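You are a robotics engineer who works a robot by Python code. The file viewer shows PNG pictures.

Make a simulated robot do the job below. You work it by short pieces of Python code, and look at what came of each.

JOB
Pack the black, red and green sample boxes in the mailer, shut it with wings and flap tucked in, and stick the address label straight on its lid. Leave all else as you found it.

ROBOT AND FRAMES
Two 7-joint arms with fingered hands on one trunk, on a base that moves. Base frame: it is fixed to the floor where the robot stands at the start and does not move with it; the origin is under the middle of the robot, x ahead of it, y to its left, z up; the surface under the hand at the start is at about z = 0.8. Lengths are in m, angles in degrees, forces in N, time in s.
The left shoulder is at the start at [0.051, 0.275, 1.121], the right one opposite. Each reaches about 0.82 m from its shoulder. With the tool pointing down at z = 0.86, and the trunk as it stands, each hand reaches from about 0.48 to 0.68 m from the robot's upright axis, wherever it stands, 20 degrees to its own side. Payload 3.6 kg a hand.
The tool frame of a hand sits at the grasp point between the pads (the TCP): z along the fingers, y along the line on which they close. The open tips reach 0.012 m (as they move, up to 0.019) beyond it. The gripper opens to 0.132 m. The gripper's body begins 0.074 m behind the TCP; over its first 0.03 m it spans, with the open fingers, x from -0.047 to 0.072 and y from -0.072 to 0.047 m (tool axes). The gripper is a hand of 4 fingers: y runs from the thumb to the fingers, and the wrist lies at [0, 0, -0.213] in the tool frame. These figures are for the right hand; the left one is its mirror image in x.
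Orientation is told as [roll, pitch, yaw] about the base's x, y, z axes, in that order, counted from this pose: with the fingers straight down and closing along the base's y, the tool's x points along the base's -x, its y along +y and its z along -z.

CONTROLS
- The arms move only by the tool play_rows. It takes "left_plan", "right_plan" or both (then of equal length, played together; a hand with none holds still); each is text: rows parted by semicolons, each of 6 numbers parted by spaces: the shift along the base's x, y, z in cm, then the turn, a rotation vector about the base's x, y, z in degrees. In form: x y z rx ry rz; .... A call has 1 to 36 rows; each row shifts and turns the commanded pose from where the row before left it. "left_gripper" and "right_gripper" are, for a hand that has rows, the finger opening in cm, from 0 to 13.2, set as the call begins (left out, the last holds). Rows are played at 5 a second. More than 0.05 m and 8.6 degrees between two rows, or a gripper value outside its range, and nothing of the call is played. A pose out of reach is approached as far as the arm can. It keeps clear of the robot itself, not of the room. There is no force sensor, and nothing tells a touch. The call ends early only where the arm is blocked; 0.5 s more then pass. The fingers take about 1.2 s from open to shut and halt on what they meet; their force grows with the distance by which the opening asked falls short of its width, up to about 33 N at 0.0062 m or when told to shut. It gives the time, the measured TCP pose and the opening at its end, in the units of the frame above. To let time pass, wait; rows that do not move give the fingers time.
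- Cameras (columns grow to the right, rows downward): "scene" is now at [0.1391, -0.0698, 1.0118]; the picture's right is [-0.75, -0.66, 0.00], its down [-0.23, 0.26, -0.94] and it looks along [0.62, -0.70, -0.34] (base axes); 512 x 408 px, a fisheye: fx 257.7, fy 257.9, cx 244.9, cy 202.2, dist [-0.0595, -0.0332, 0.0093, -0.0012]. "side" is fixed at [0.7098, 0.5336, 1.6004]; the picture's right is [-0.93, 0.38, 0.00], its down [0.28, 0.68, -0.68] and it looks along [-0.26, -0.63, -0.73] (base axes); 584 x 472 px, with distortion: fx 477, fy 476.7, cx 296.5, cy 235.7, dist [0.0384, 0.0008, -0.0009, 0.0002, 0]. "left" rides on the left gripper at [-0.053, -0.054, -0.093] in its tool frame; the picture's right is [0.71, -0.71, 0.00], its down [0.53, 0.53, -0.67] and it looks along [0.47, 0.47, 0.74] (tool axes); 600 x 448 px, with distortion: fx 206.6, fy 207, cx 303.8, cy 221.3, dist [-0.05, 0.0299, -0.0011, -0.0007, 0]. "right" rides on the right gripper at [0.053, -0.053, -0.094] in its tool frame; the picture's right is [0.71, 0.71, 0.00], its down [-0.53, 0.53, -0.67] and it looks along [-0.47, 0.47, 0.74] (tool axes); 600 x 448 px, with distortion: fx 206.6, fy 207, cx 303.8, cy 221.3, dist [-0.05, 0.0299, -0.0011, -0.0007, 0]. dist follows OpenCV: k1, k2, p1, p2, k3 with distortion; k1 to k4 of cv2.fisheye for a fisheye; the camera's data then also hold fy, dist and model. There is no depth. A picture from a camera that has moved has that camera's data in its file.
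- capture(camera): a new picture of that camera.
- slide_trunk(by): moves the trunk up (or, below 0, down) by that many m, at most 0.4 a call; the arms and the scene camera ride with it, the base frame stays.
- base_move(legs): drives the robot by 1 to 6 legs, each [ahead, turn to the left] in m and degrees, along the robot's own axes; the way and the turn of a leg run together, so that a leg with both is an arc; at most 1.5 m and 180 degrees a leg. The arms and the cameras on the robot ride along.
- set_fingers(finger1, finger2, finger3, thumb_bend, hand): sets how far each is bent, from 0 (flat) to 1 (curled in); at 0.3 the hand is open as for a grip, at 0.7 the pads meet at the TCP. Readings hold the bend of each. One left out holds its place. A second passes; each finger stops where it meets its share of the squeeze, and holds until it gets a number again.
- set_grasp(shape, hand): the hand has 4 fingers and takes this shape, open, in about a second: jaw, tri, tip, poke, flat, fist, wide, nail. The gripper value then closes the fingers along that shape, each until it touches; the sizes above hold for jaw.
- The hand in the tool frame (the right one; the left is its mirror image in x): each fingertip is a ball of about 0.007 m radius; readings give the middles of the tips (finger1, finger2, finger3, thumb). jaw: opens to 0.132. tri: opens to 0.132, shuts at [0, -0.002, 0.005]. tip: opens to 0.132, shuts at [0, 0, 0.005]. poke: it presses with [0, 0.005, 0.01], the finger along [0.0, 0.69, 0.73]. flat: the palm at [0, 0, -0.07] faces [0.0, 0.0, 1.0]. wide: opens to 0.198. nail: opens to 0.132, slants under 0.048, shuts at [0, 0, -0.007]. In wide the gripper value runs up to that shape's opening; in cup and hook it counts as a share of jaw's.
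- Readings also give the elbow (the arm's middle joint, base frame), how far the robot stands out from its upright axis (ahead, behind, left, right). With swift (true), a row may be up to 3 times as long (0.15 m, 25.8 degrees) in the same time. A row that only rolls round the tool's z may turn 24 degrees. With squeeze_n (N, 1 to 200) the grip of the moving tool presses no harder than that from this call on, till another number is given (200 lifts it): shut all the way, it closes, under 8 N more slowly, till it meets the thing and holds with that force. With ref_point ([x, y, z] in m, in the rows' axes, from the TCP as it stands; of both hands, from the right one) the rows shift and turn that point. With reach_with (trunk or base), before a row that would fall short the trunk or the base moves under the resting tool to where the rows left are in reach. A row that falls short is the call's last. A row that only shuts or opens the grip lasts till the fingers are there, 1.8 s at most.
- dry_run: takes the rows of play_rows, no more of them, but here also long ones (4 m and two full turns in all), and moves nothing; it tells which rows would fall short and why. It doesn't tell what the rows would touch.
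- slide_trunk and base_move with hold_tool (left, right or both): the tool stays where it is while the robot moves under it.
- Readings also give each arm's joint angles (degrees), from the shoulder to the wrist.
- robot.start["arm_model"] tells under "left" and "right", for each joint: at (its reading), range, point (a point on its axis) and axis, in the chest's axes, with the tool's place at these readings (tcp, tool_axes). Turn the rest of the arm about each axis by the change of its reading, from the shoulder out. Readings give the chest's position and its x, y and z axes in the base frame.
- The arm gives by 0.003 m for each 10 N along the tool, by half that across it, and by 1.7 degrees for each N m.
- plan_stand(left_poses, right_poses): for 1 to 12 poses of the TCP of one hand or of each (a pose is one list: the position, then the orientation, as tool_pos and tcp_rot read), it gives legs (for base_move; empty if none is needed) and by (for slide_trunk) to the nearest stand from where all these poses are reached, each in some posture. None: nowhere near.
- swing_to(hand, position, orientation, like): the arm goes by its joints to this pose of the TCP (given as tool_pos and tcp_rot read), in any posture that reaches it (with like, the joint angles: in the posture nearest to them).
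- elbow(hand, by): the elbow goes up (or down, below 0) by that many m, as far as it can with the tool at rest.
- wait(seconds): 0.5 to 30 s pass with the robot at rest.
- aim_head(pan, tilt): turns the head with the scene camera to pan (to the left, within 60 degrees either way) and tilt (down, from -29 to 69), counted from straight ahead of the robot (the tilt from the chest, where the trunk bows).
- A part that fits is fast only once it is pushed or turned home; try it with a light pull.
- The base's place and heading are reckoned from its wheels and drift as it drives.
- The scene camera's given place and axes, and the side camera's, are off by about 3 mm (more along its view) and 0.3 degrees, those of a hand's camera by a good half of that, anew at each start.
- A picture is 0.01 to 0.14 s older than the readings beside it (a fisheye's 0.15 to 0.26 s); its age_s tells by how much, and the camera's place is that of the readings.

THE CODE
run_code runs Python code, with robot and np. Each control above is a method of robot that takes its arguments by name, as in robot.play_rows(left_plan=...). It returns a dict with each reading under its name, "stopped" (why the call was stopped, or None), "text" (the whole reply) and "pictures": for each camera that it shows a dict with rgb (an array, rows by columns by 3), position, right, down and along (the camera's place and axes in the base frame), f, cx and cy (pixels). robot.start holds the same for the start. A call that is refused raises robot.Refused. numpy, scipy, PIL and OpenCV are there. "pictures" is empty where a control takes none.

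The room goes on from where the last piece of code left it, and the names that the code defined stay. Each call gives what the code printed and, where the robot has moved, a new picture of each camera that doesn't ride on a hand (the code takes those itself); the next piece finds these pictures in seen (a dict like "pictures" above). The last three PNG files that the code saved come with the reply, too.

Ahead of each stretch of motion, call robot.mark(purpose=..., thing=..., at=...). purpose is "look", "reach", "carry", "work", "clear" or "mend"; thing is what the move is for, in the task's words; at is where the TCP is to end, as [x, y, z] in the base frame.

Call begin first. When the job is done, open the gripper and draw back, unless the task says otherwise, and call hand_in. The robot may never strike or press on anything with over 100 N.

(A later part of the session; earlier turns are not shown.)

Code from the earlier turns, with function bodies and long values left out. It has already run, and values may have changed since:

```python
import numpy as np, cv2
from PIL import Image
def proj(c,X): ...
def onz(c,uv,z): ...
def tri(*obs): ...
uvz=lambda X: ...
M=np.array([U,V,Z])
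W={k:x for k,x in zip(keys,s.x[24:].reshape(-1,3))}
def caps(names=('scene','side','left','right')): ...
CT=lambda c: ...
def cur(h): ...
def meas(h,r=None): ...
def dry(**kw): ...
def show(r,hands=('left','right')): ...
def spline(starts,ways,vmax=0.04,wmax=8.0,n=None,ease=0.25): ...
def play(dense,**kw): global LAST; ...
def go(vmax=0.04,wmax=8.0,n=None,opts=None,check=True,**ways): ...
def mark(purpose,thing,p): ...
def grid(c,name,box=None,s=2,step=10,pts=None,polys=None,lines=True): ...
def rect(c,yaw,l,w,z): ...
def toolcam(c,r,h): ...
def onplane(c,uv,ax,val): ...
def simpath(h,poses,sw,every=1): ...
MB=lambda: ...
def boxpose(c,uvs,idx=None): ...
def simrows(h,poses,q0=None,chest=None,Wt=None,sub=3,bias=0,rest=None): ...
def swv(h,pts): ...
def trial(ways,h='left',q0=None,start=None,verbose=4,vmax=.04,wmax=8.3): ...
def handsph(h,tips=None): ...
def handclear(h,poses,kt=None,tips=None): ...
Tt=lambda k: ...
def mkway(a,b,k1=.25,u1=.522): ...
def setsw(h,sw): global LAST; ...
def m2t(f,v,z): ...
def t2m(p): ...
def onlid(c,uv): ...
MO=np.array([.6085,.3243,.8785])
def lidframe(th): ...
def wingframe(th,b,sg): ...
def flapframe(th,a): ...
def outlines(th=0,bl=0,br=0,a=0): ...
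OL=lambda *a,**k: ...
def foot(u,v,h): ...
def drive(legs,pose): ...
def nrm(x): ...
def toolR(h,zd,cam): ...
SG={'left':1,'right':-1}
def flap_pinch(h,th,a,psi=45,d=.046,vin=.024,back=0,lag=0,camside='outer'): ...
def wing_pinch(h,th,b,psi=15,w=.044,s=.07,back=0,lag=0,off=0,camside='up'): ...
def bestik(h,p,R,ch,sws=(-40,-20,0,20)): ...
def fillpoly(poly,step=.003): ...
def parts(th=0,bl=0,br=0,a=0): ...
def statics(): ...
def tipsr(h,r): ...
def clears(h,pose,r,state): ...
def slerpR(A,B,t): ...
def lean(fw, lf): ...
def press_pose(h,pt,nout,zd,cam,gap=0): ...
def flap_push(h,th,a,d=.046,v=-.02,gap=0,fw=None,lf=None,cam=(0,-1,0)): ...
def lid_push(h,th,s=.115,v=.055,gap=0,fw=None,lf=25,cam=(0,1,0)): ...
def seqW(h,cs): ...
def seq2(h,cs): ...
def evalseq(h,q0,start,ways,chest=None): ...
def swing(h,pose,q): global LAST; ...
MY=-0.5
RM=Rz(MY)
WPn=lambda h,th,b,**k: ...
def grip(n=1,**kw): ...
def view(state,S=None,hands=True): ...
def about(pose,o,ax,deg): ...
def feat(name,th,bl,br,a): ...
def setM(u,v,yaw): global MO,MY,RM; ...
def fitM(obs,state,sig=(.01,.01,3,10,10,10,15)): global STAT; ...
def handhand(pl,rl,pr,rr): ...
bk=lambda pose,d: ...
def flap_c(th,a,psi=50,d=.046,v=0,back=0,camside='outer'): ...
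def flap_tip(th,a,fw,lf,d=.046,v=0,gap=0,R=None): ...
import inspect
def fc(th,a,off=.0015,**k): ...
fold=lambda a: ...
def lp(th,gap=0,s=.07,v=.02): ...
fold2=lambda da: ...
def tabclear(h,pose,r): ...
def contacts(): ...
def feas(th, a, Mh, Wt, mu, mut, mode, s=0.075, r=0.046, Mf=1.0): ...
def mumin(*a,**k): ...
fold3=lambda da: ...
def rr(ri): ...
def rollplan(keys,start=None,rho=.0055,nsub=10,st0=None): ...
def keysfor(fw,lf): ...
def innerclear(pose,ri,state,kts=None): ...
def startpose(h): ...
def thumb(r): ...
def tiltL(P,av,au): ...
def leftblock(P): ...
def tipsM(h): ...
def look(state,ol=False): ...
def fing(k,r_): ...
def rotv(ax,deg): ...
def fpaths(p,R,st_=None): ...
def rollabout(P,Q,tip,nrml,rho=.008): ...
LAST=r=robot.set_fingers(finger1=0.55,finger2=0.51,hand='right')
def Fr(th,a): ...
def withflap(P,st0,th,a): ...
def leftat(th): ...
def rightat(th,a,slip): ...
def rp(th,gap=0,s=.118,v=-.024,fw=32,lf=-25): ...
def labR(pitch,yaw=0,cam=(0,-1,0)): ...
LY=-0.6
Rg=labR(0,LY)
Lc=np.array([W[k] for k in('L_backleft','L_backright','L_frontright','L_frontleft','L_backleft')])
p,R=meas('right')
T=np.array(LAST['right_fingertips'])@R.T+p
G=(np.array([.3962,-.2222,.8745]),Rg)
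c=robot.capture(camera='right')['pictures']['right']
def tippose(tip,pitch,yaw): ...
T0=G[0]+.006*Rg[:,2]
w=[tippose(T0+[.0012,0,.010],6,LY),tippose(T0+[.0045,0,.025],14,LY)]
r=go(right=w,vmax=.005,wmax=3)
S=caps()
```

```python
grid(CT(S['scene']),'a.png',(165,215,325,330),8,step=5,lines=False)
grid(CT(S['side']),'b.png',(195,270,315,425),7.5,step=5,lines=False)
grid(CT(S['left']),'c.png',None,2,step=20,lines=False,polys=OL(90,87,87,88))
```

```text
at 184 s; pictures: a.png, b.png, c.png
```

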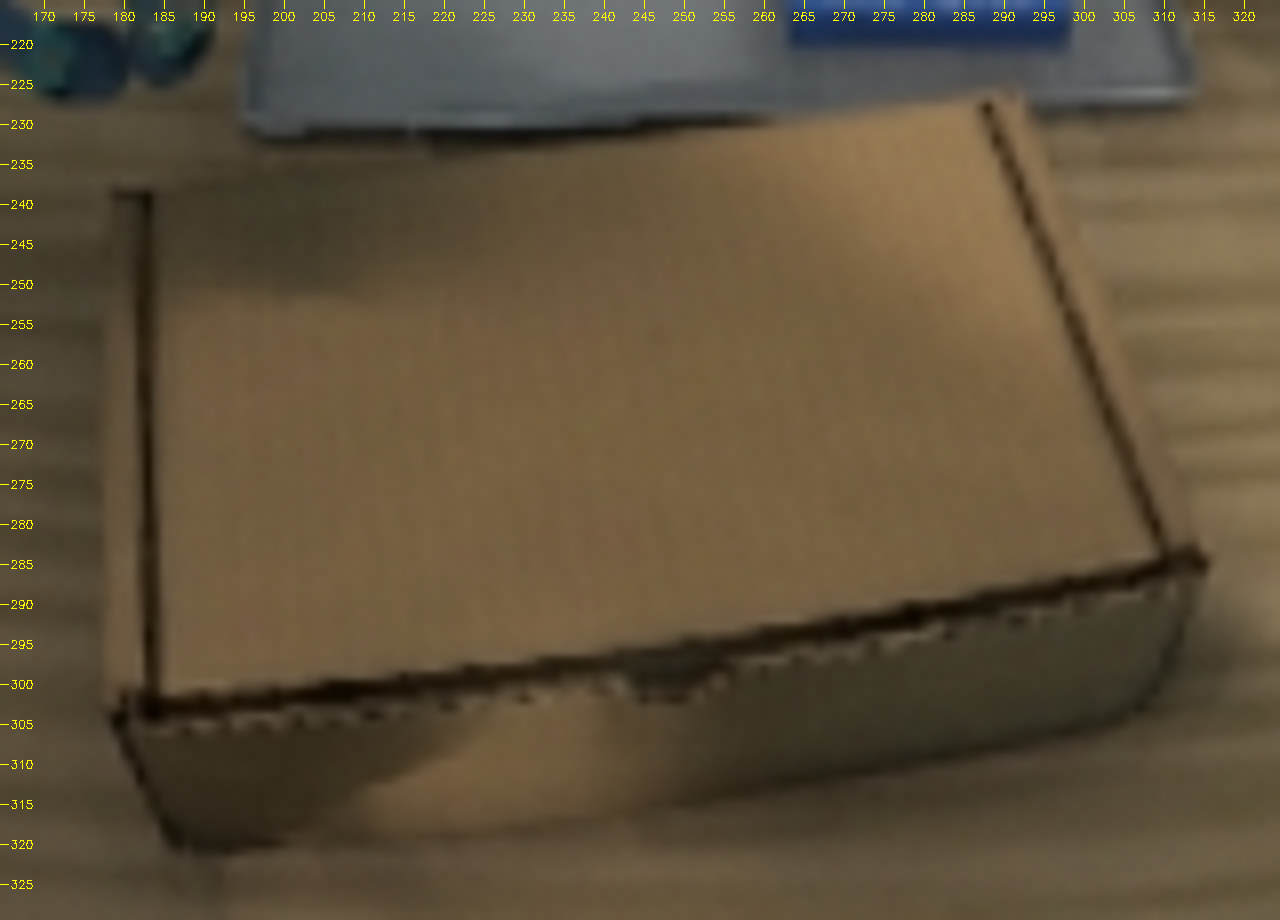

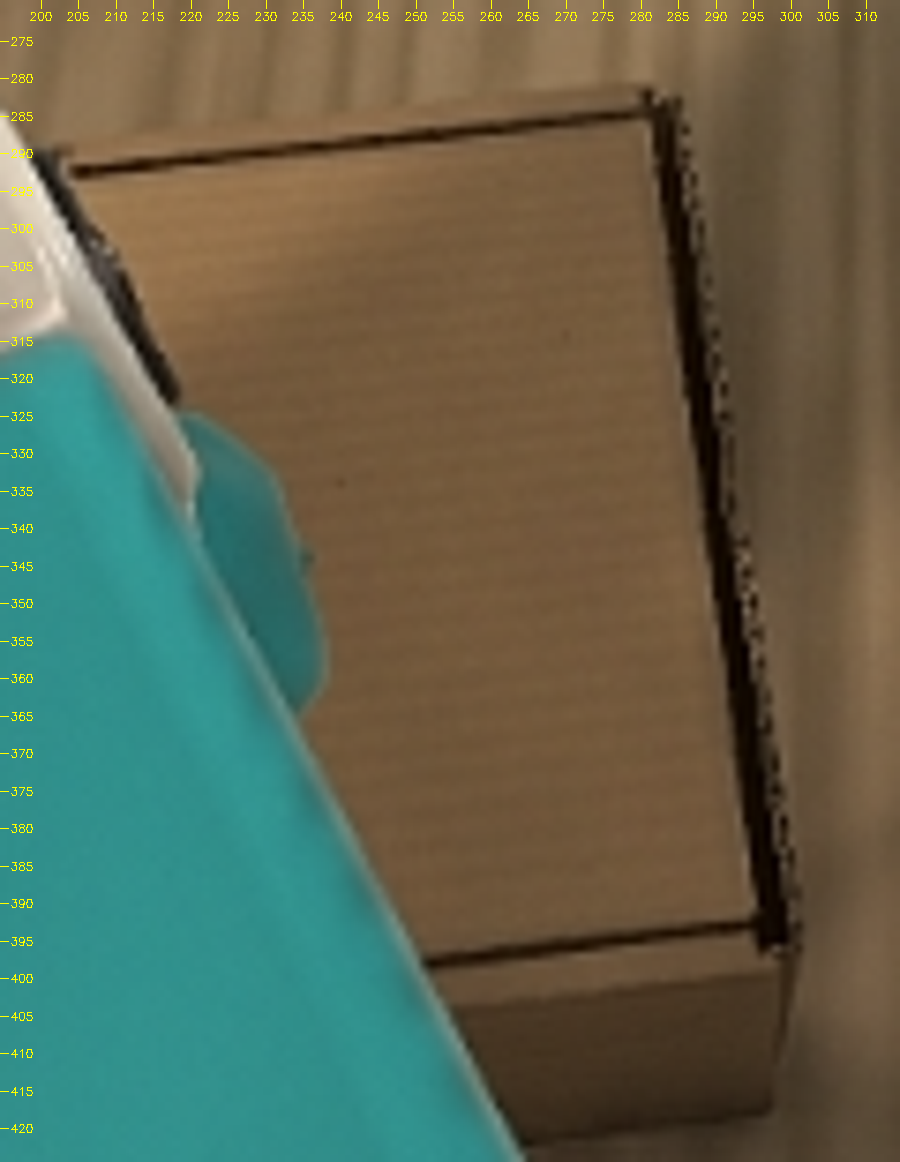

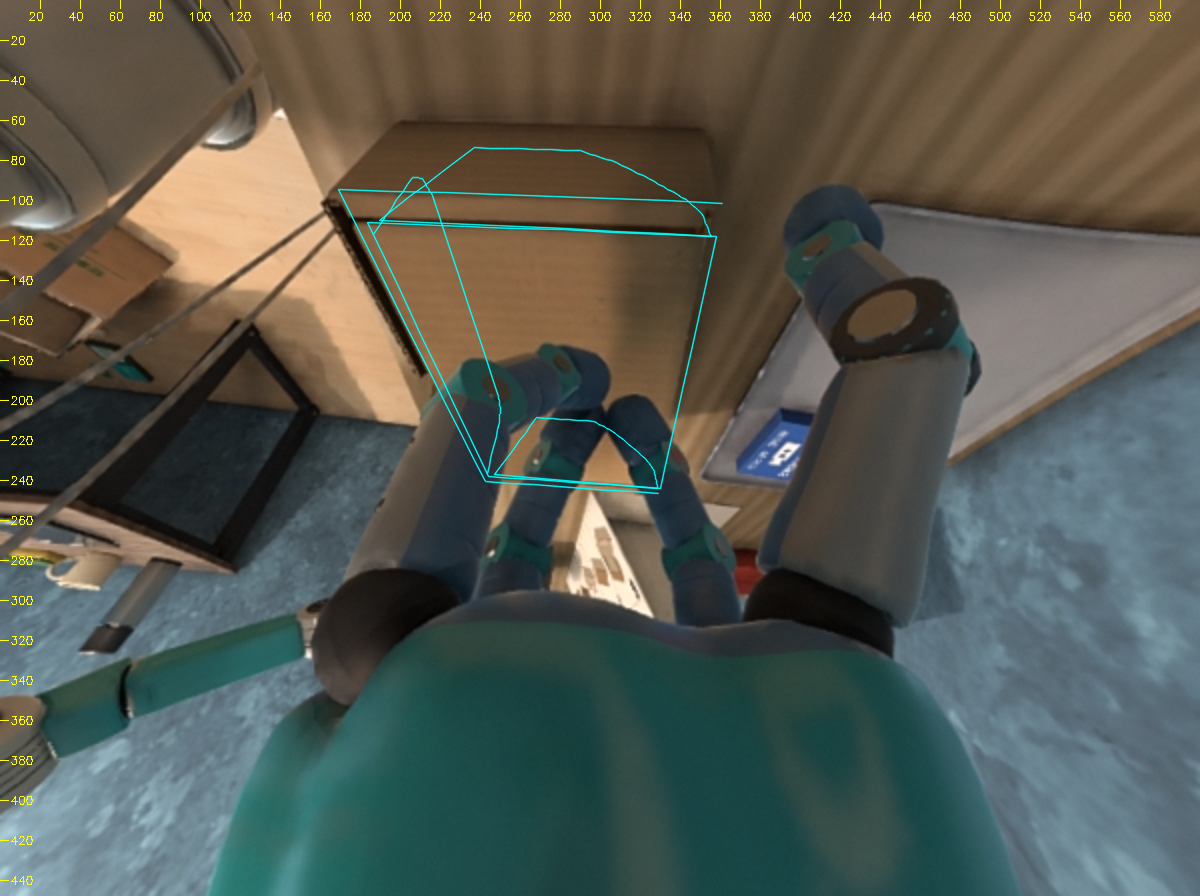

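```python
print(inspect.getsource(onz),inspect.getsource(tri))
def bp(c,uv,z=.880): return uvz(onz(CT(c),np.array(uv,float),z))
def ang(a,b): return np.degrees(np.arctan2(b[1]-a[1],b[0]-a[0]))
sc,sd,lc=S['scene'],S['side'],S['left']
for nm,c,a,b in (('sc L',sc,(183.5,300),(182.7,240)),('sc R',sc,(309.7,283.5),(288,228)),('sd R',sd,(280,284.5),(205,292.5)),('sd L',sd,(294,392.8),(252,398)),('lc L',lc,(185,109.3),(345,116.3))):
    A,B=bp(c,a),bp(c,b); print(nm,round(ang(A,B),2),(t2m(A)*1000).round(1),(t2m(B)*1000).round(1))
for nm,c,a,b in (('sc F',sc,(308.8,284.2),(184.7,301.2)),('sd F',sd,(281.7,285.5),(295.5,391.5)),('sc B',sc,(286.8,226.7),(183.7,237.5)),('lc F',lc,(214,175),(180.5,111)),('wall sc',sc,(313,287),(182,305.7)),('wall sd',sd,(285.2,283),(301.5,397))):
    A,B=bp(c,a),bp(c,b); print(nm,round(ang(A,B)-90,2),(t2m(A)*1000).round(1),(t2m(B)*1000).round(1))
print(MO,MY)
```

```text
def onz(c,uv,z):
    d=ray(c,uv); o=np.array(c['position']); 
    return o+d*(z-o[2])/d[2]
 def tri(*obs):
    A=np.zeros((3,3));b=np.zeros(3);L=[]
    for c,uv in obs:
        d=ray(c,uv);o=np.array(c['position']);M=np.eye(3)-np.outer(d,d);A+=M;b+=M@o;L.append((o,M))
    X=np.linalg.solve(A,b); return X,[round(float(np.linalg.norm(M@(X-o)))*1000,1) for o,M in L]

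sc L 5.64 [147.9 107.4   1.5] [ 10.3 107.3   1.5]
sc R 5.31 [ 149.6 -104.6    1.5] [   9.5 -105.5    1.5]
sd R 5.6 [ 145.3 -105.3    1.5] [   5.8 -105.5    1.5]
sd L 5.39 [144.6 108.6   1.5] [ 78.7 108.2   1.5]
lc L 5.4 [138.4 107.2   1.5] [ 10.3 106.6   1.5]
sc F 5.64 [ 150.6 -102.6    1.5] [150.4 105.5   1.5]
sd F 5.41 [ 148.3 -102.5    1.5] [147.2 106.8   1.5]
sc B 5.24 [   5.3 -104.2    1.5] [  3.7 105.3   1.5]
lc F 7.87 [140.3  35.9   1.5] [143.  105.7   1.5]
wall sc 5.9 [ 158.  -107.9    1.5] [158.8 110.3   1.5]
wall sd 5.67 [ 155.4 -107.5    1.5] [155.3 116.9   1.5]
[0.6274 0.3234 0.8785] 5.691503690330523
at 184 s; pictures: none, as the robot has not moved
```

```python
c0=m2t(.0035,.001,0); setM(c0[0],c0[1],5.45); STAT=statics(); ST=(90,87,87,88)
Tn=T0+[.0045,0,.025]
w=[tippose(Tn+[.002,.004,.035],16,LY),tippose([.425,-.10,.985],16,1),tippose(m2t(.135,-.17,.11),16,4),tippose(m2t(.122,-.03,.10),16,MY),tippose(m2t(.120,0,.085),16,MY)]
trial(w,h='right',verbose=4); print(handhand(cur('left'),np.array([.008,.009,.008,.07]),w[-1],.007))
mark('carry','address label',w[-1][0])
r=go(right=w,vmax=.03,wmax=5); show(r,['right'])
S=caps()
grid(CT(S['scene']),'a.png',(165,200,325,330),8,step=5,lines=False)
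grid(CT(S['side']),'b.png',(195,260,325,415),7.5,step=5,lines=False)
for h in SG: grid(CT(S[h]),h+'.png',(130,30,470,330),2.6,step=20,lines=False)
Image.fromarray(np.hstack([np.array(Image.open(h+'.png')) for h in SG])).save('c.png')
```

```text
rows 18 min clear 0.328 at 11, max err 0.000, joint margin 5 end [-22. -18. -35.  94. -74. -18. -84.] -128
    [ 0.401 -0.222  0.912] [-24.  37.   3.  81. -17.  24. -83.] -16 c0.371
    [ 0.416 -0.117  0.985] [-32.  40.  -4. 112. -19.  -2. -81.] -18 c0.393
    [0.467 0.024 0.989] [-22.  28. -19. 119. -26. -20. -88.] -53 c0.351
    [0.5   0.167 0.99 ] [-16.   8. -31. 113. -39. -28. -95.] -91 c0.335
    [0.499 0.304 0.97 ] [-21. -16. -35.  96. -69. -20. -87.] -125 c0.380
85
t 189.6 stopped None base [0.2103, 0.2754, -25.1] chest [0.2092, 0.2752, 1.3514]
right uvz [0.4987 0.3122 0.9668] err [0.1 0.1 1.6] z-axis [ 0.96  0.09 -0.27] y-axis [-0.26  0.69 -0.68] gap 0.0002 bend [0.7, 0.7, 0.7, 0.7] 
   q [-12.3, -7.5, -43.9, 94.9, -70.6, -32.4, -73.9] elbow [0.06   0.1296 1.0458]
at 190 s; pictures: scene, side, left.png, right.png, c.png
```

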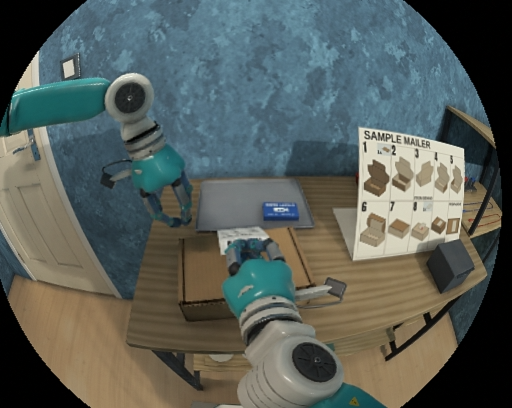

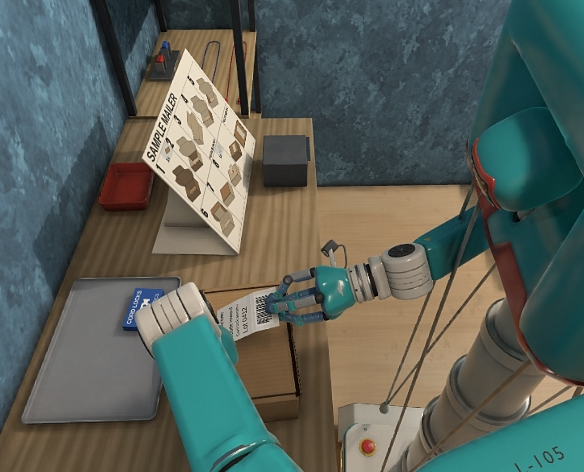

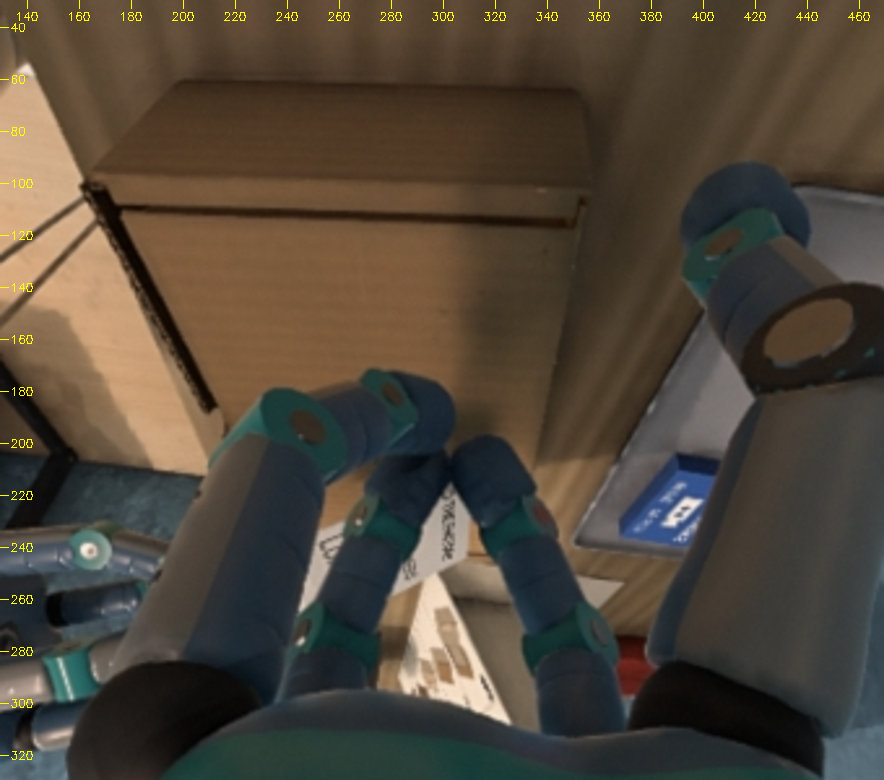

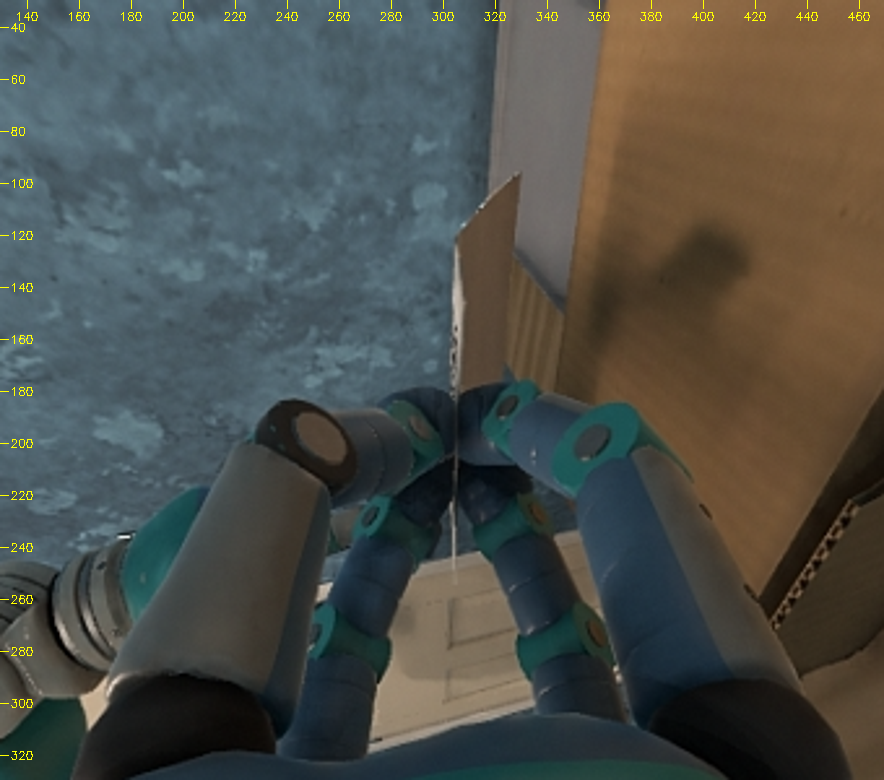

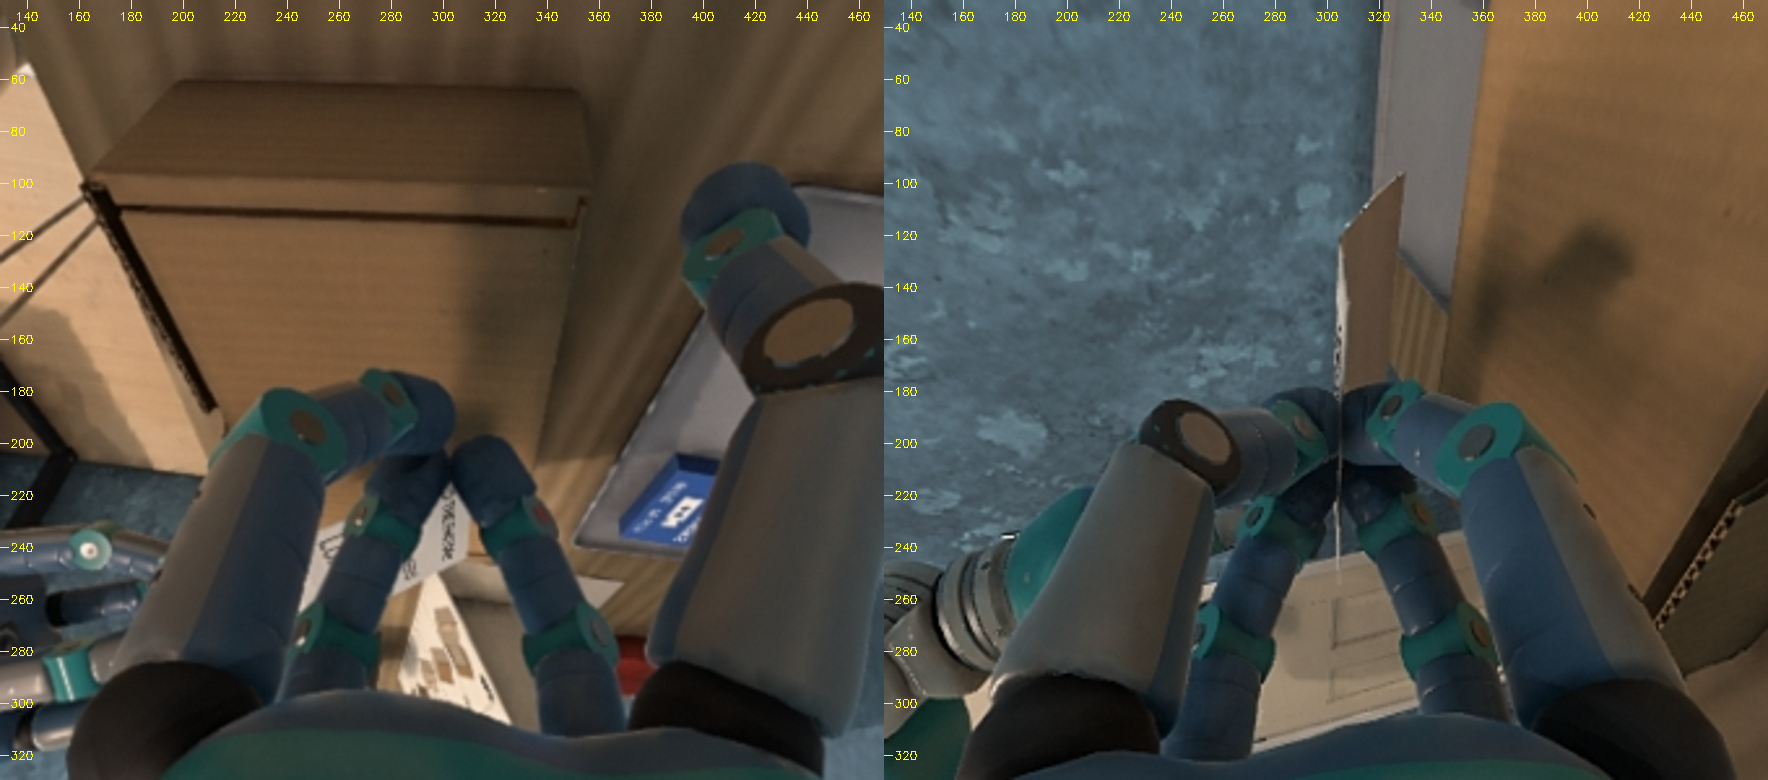

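```python
grid(CT(S['scene']),'a.png',(205,215,285,270),15,step=5,lines=False)
grid(CT(S['side']),'b.png',(205,275,295,350),13,step=5,lines=False)
grid(CT(S['right']),'c.png',(285,85,345,265),6.5,step=5,lines=False)
```

```text
at 190 s; pictures: a.png, b.png, c.png
```

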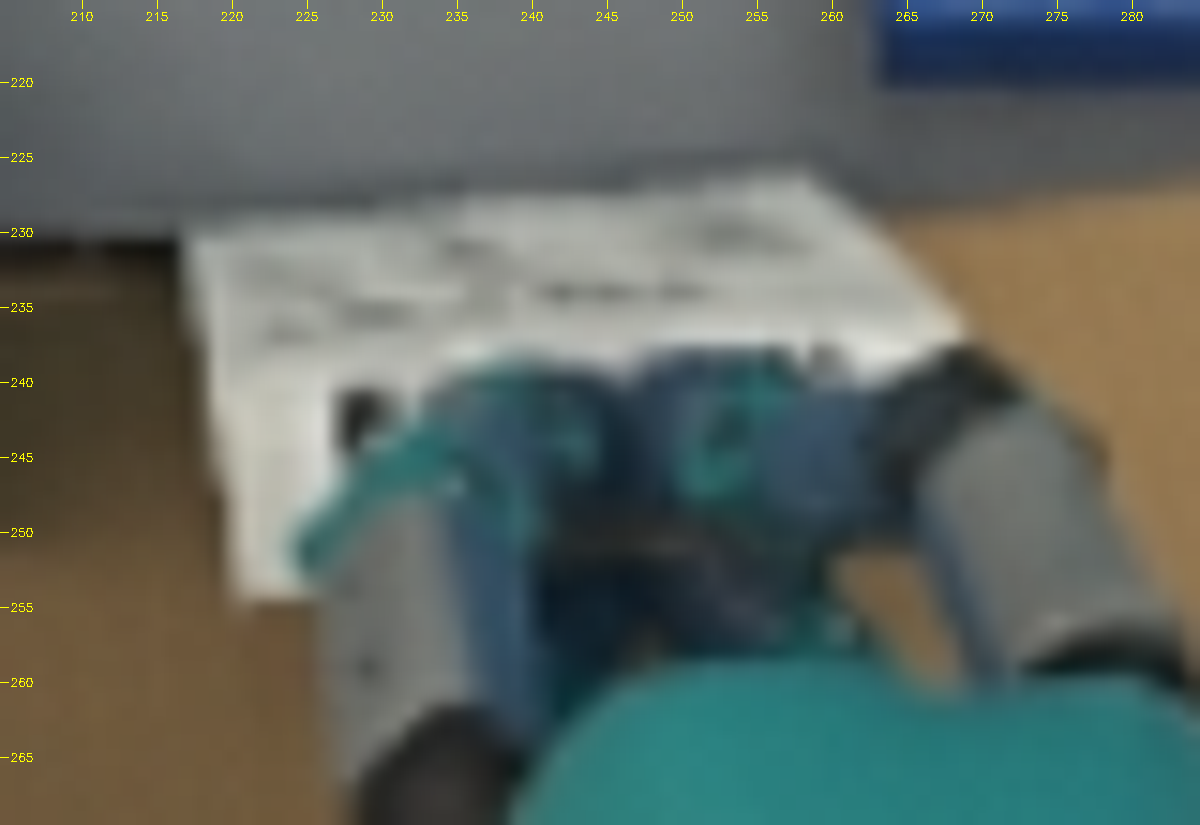

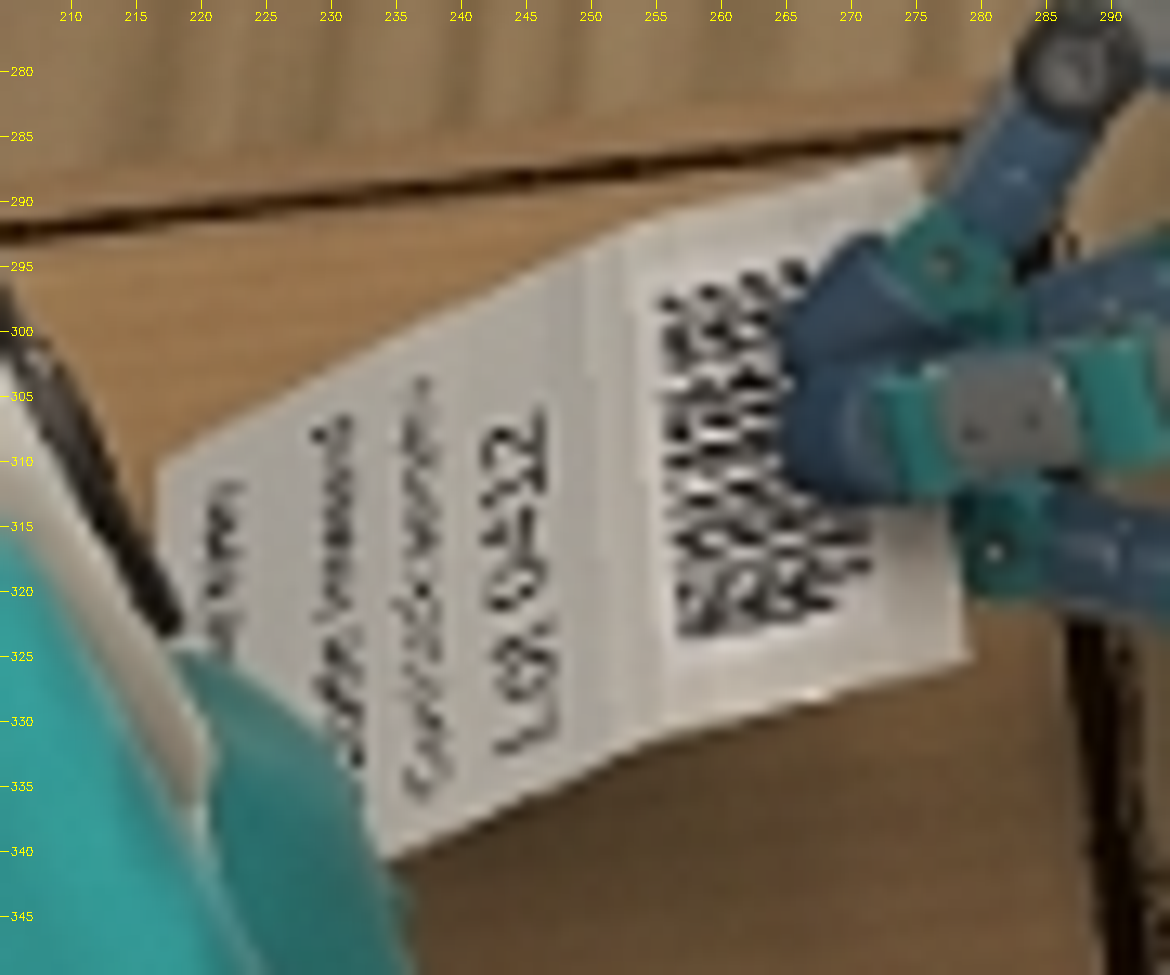

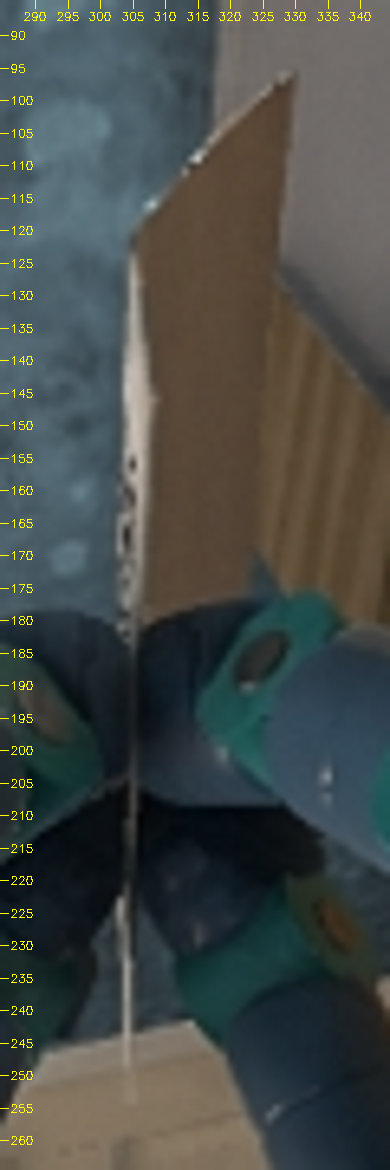

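```python
sc,sd,rc,lc=[CT(S[k]) for k in ('scene','side','right','left')]
def T3(nm,*obs): X,e=tri(*[(c,np.array(uv,float)) for c,uv in obs]); X=uvz(X); print(nm,(t2m(X)*1000).round(1),e); return X
FRc=T3('farR',(sc,(258.6,225.8)),(sd,(216.6,310.3)),(rc,(330.2,95.5)))
FLc=T3('farL',(sc,(216.6,230)),(rc,(323,180))) 
NLc=T3('nearL',(sc,(220,254.8)),(sd,(279.5,325.2)),(rc,(304.7,254.5)))
NRc=T3('nearR',(sd,(274.3,286.3)),(rc,(308.5,146)))
BRc=T3('bendR',(sd,(252.5,292)),(rc,(305,120.5)))
for nm,c,uv,z in (('farL',sc,(216.6,230),FRc[2]),('farR',sc,(258.6,225.8),FRc[2]),('nearR',sd,(274.3,286.3),NLc[2]),('nearL',sd,(279.5,325.2),NLc[2]),('bendL',sd,(255,331.5),BRc[2]),('bendR',sd,(252.5,292),BRc[2])):
    print(nm,(t2m(uvz(onz(c,np.array(uv,float),z)))*1000).round(1))
tipsM('right')
```

```text
farR [ 27.  -39.   37.3] [0.4, 0.2, 0.6]
farL [33.6 38.7 42.6] [1.9, 1.9]
nearL [128.5  37.3  88.9] [0.7, 0.3, 0.4]
nearR [127.6 -39.3  87.3] [0.1, 0.1]
bendR [ 91.  -39.2  78.2] [0.0, 0.0]
farL [25.8 37.6 37.3]
farR [ 26.6 -39.4  37.3]
nearR [127.5 -38.2  88.9]
nearL [128.5  36.9  88.9]
bendL [90.1 36.5 78.2]
bendR [ 91.  -39.2  78.2]
right [[121.7, -4.4, 81.4], [120.9, 3.2, 82.6], [118.3, 5.4, 91.7], [119.2, -4.6, 92.0]]
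at 190 s; pictures: none, as the robot has not moved
```

```python
p,R=meas('right'); tipm=t2m(p+.006*R[:,2]); offc=cur('right')[0]-p; print(tipm*1000,offc*1000)
LM,LT=.076,.0305
def labpose(m,t,dz=0,f0=.0145):
    m_,t_=np.radians([m,t]); P=tippose(m2t(f0+LM*np.cos(m_)+LT*np.cos(t_),.001,.002+dz+LM*np.sin(m_)+LT*np.sin(t_)),t,MY); return P[0]+offc*.5,P[1]
w=[labpose(32.5,16,.012),labpose(32,16),labpose(22,21),labpose(11,27),labpose(1.5,33)]
for P in w: print((t2m(P[0])*1000).round(1),clears('right',P,.007,ST))
trial(w,h='right',verbose=0)
mark('carry','address label',w[-1][0])
r=go(right=w,vmax=.008,wmax=3.5); show(r,['right'])
def lablook():
    S=caps(); Lt=np.array([m2t(f,v,.002) for f,v in ((.0145,.0383),(.0145,-.0383),(.129,-.0383),(.129,.0383))])@M
    for h in SG: grid(CT(S[h]),h+'.png',(130,30,470,330),2.6,step=20,lines=False,pts=Lt)
    im=np.hstack([np.array(Image.open(h+'.png')) for h in SG])
    grid(CT(S['scene']),'a.png',(165,210,325,330),8,step=5,lines=False,pts=Lt)
    grid(CT(S['side']),'b.png',(195,270,325,420),7.5,step=5,lines=False,pts=Lt)
    Image.fromarray(im).save('c.png'); return S
S=lablook()
```

```text
[119.8798   0.0713  86.6704] [-0.1059 -0.0828 -1.6462]
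[113.7   1.   64.1] {'lid': 40, 'wl': 81, 'wr': 83, 'flap': 40, 'walls': 41, 'card': 252, 'table': 116}
[114.1   1.   51.5] {'lid': 28, 'wl': 75, 'wr': 77, 'flap': 28, 'walls': 29, 'card': 247, 'table': 103}
[119.1   1.   42.7] {'lid': 23, 'wl': 76, 'wr': 77, 'flap': 23, 'walls': 26, 'card': 249, 'table': 98}
[121.7   1.   32.2] {'lid': 16, 'wl': 75, 'wr': 77, 'flap': 16, 'walls': 18, 'card': 247, 'table': 93}
[121.1   1.   23. ] {'lid': 7, 'wl': 74, 'wr': 76, 'flap': 9, 'walls': 12, 'card': 243, 'table': 86}
rows 5 min clear 0.360 at 4, max err 0.000, joint margin 13 end [ -7. -10. -41.  88. -47. -42. -91.] -107
t 192.5 stopped None base [0.2103, 0.2754, -25.1] chest [0.2094, 0.2753, 1.3516]
right uvz [0.5022 0.3146 0.9019] err [-0.9  1.1  0.4] z-axis [ 0.83  0.08 -0.55] y-axis [-0.45  0.67 -0.59] gap 0.0002 bend [0.7, 0.7, 0.7, 0.7] 
   q [-5.2, -7.9, -42.8, 88.9, -46.3, -43.9, -88.7] elbow [0.0939 0.1263 1.048 ]
at 193 s; pictures: scene, side, a.png, b.png, c.png
```

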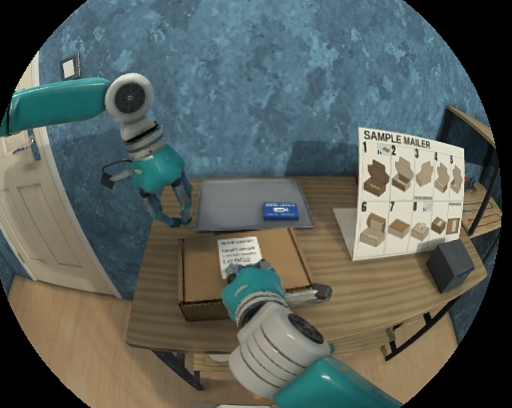

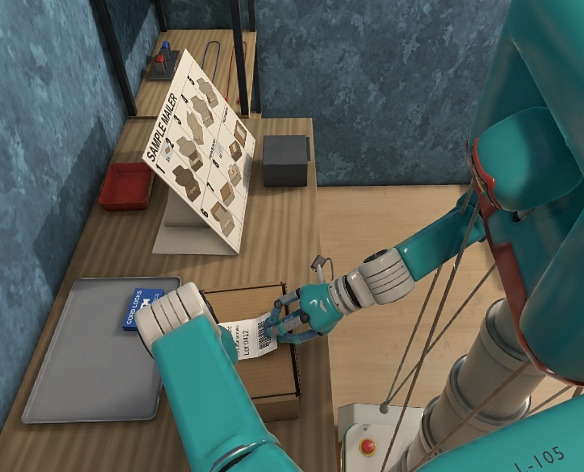

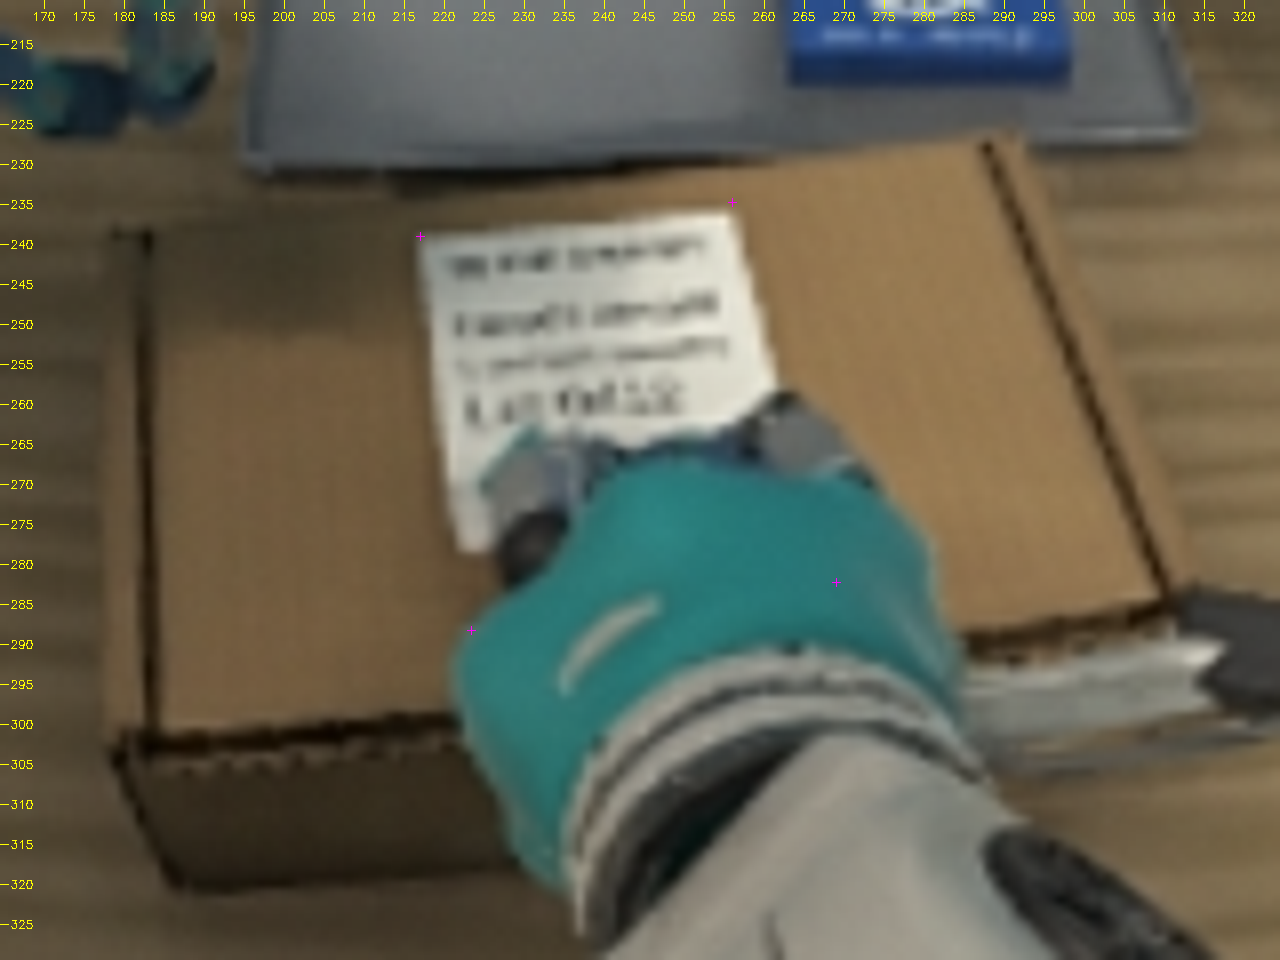

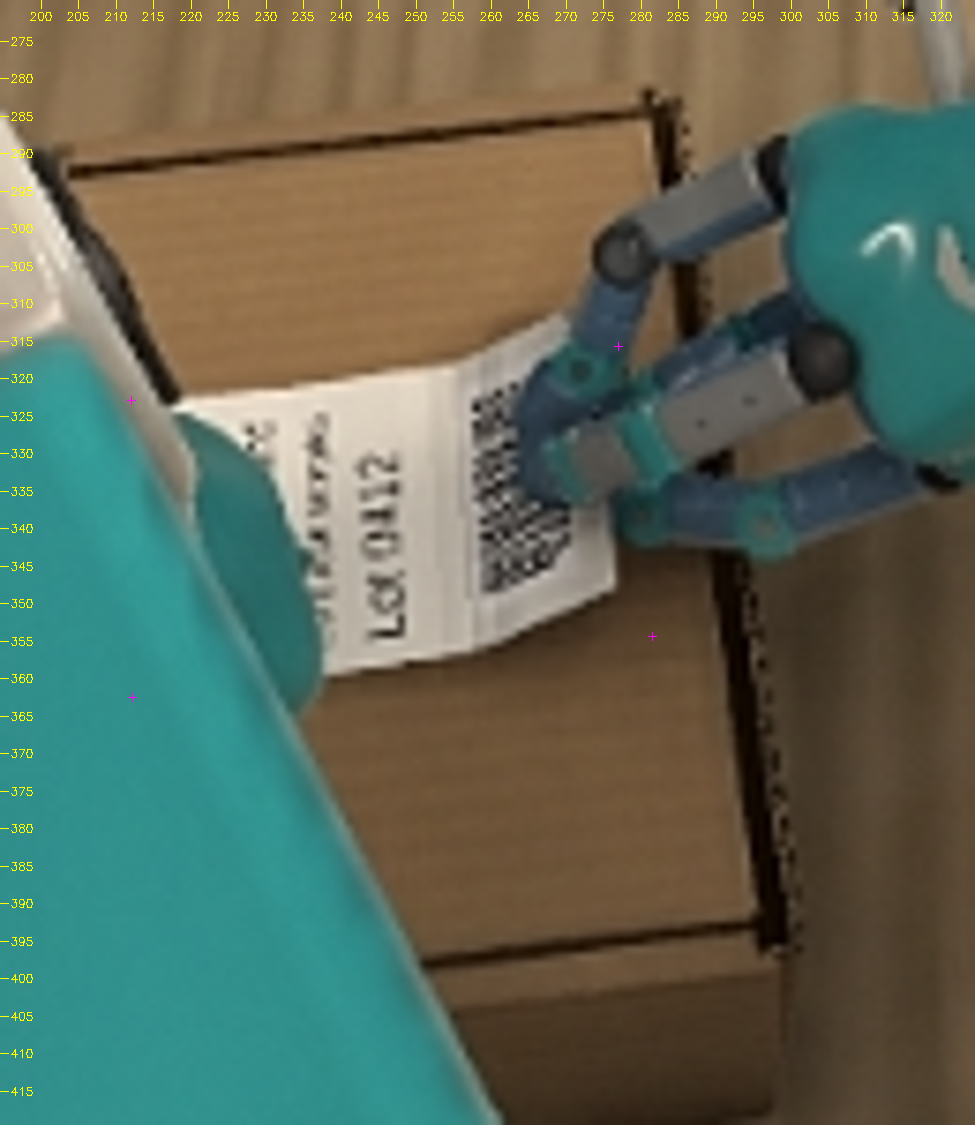

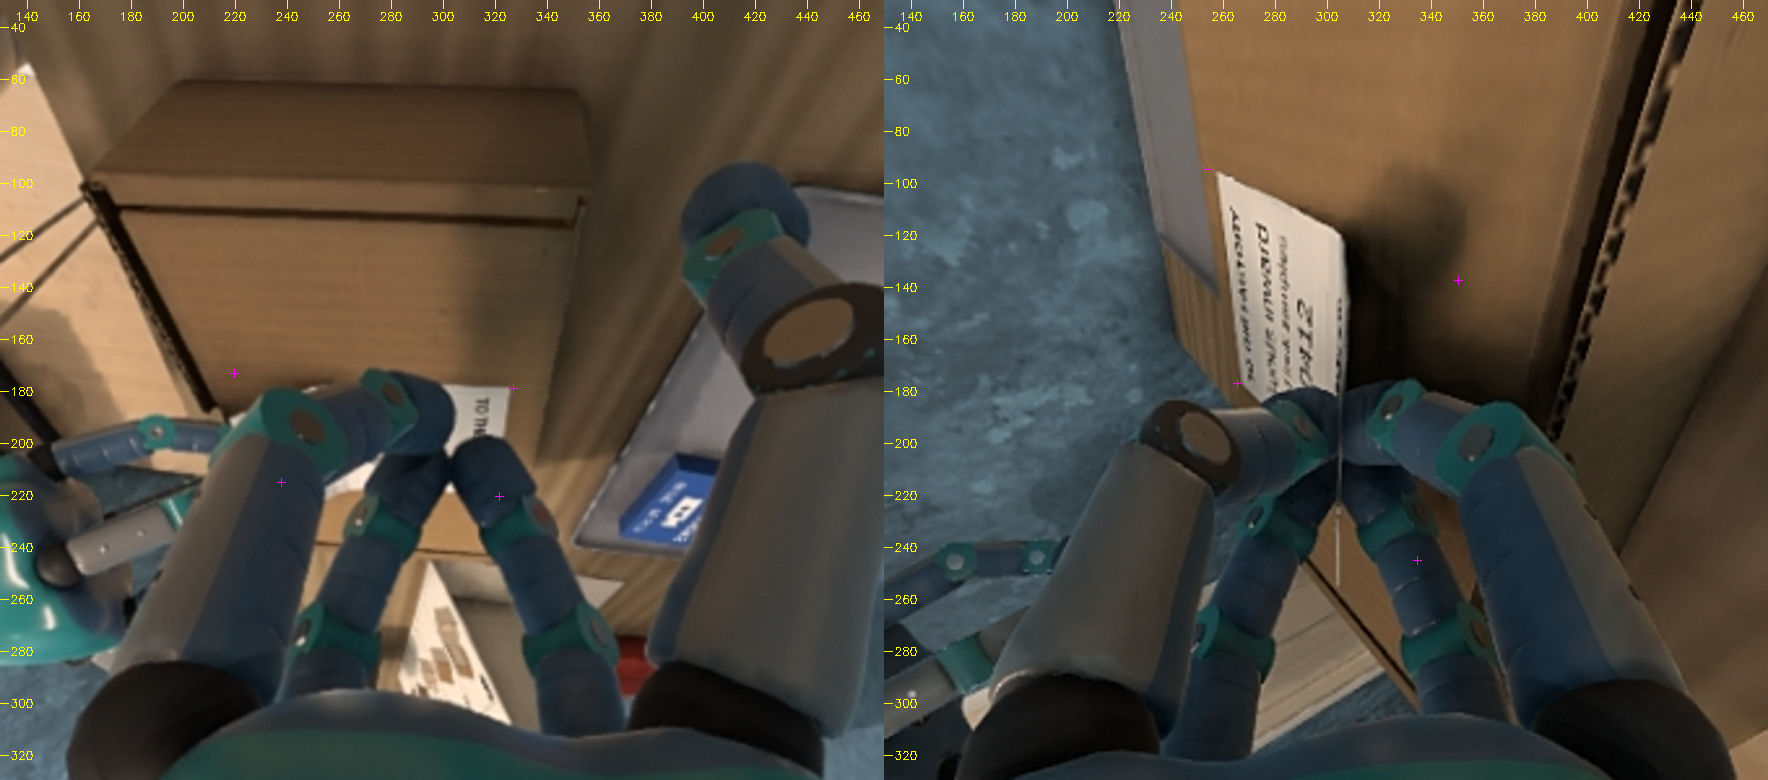

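```python
RV=toolR('left',np.array([0,0,-1.]),RM[:,1])
def lpress(f,v,h,R=None):   # h = gap of the tip balls over the lid's top
    return m2t(f,v,.0015+.007+.0058+h),(RV if R is None else R)
PLf=cur('left')
wl=[(m2t(.04,.045,.065),slerpR(PLf[1],RV,.6)),lpress(.046,0,.02),lpress(.046,0,.003),lpress(.046,0,-.004)]
q,_=trial(wl,h='left',verbose=2)
print(handhand(wl[-1],.032,cur('right'),.007))
trial([lpress(.07,0,-.004),lpress(.10,0,-.004)],h='left',q0=q,start=wl[-1],verbose=1)
print(dry(left=spline({'left':PLf},{'left':wl},.02,5)['left']))
```

```text
rows 6 min clear 0.257 at 5, max err 0.000, joint margin 28 end [ 66.   5. -85.  46.  75. -67. -67.] -3
    [0.582 0.41  0.961] [ 63.  34. -77.  80.  81. -64. -67.] -2 c0.391
    [0.579 0.355 0.939] [ 67.  20. -82.  68.  77. -68. -62.] -2 c0.313
    [0.578 0.32  0.899] [ 67.   6. -85.  49.  75. -68. -66.] -3 c0.260
29
rows 3 min clear 0.263 at 0, max err 0.000, joint margin 30 end [ 65.   9. -88.  64.  70. -68. -53.] -3
    [0.563 0.318 0.889] [ 66.   7. -86.  52.  74. -67. -63.] -3 c0.263
    [0.54  0.316 0.889] [ 65.   8. -87.  60.  72. -67. -57.] -3 c0.272
    [0.524 0.315 0.889] [ 65.   9. -88.  64.  70. -68. -53.] -3 c0.279
every row is in reach
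at 193 s; pictures: scene, side
```

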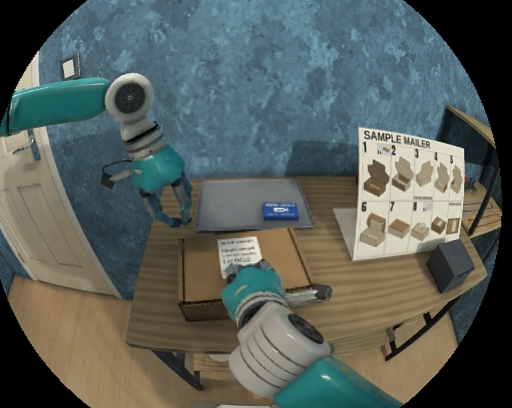

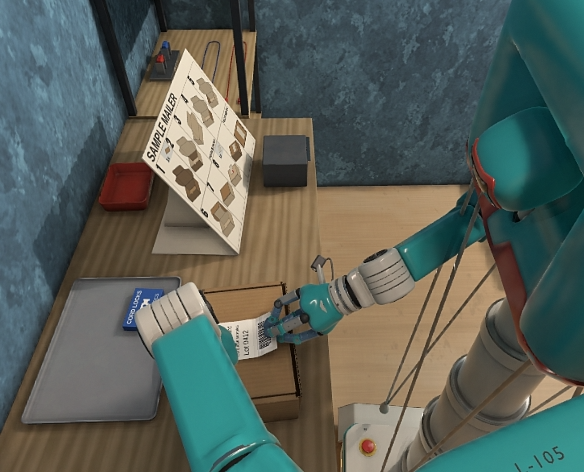

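```python
d1=spline({'left':PLf},{'left':wl[:3]},.018,4)['left']
d2=[lpress(.046,0,h) for h in (.0005,-.0015,-.003,-.004,-.004,-.004)]
mark('work','address label',d2[-1][0])
r=play({'left':d1+d2},left_gripper=5.0); show(r); tipsM('left'); print(np.array(r['left_fingertips']))
S=lablook()
```

```text
t 196.2 stopped None base [0.2103, 0.2754, -25.1] chest [0.2091, 0.2754, 1.3512]
left uvz [0.5779 0.319  0.8919] err [-0.1 -0.8  3.1] z-axis [-0. -0. -1.] y-axis [-0.64 -0.77  0.  ] gap 0.0501 bend [0.55, 0.55, 0.55, 0.55] 
   q [66.3, 5.1, -84.2, 47.1, 75.2, -67.4, -66.9] elbow [0.4318 0.5394 1.2235]
right uvz [0.5039 0.3138 0.9012] err [ 0.7  0.3 -0.3] z-axis [ 0.83  0.08 -0.55] y-axis [-0.45  0.67 -0.59] gap 0.0002 bend [0.7, 0.7, 0.7, 0.7] 
   q [-5.1, -7.9, -42.7, 88.7, -46.2, -44.0, -88.7] elbow [0.0949 0.1277 1.0454]
left [[68.1, 20.9, 8.4], [69.0, -22.4, 8.7], [24.1, -22.8, 8.8], [22.9, 21.8, 7.6]]
[[-0.0308  0.0002  0.0051]
 [-0.0008  0.0314  0.0048]
 [ 0.0312 -0.0001  0.0045]
 [ 0.0005 -0.0324  0.0057]]
at 196 s; pictures: scene, side, a.png, b.png, c.png
```

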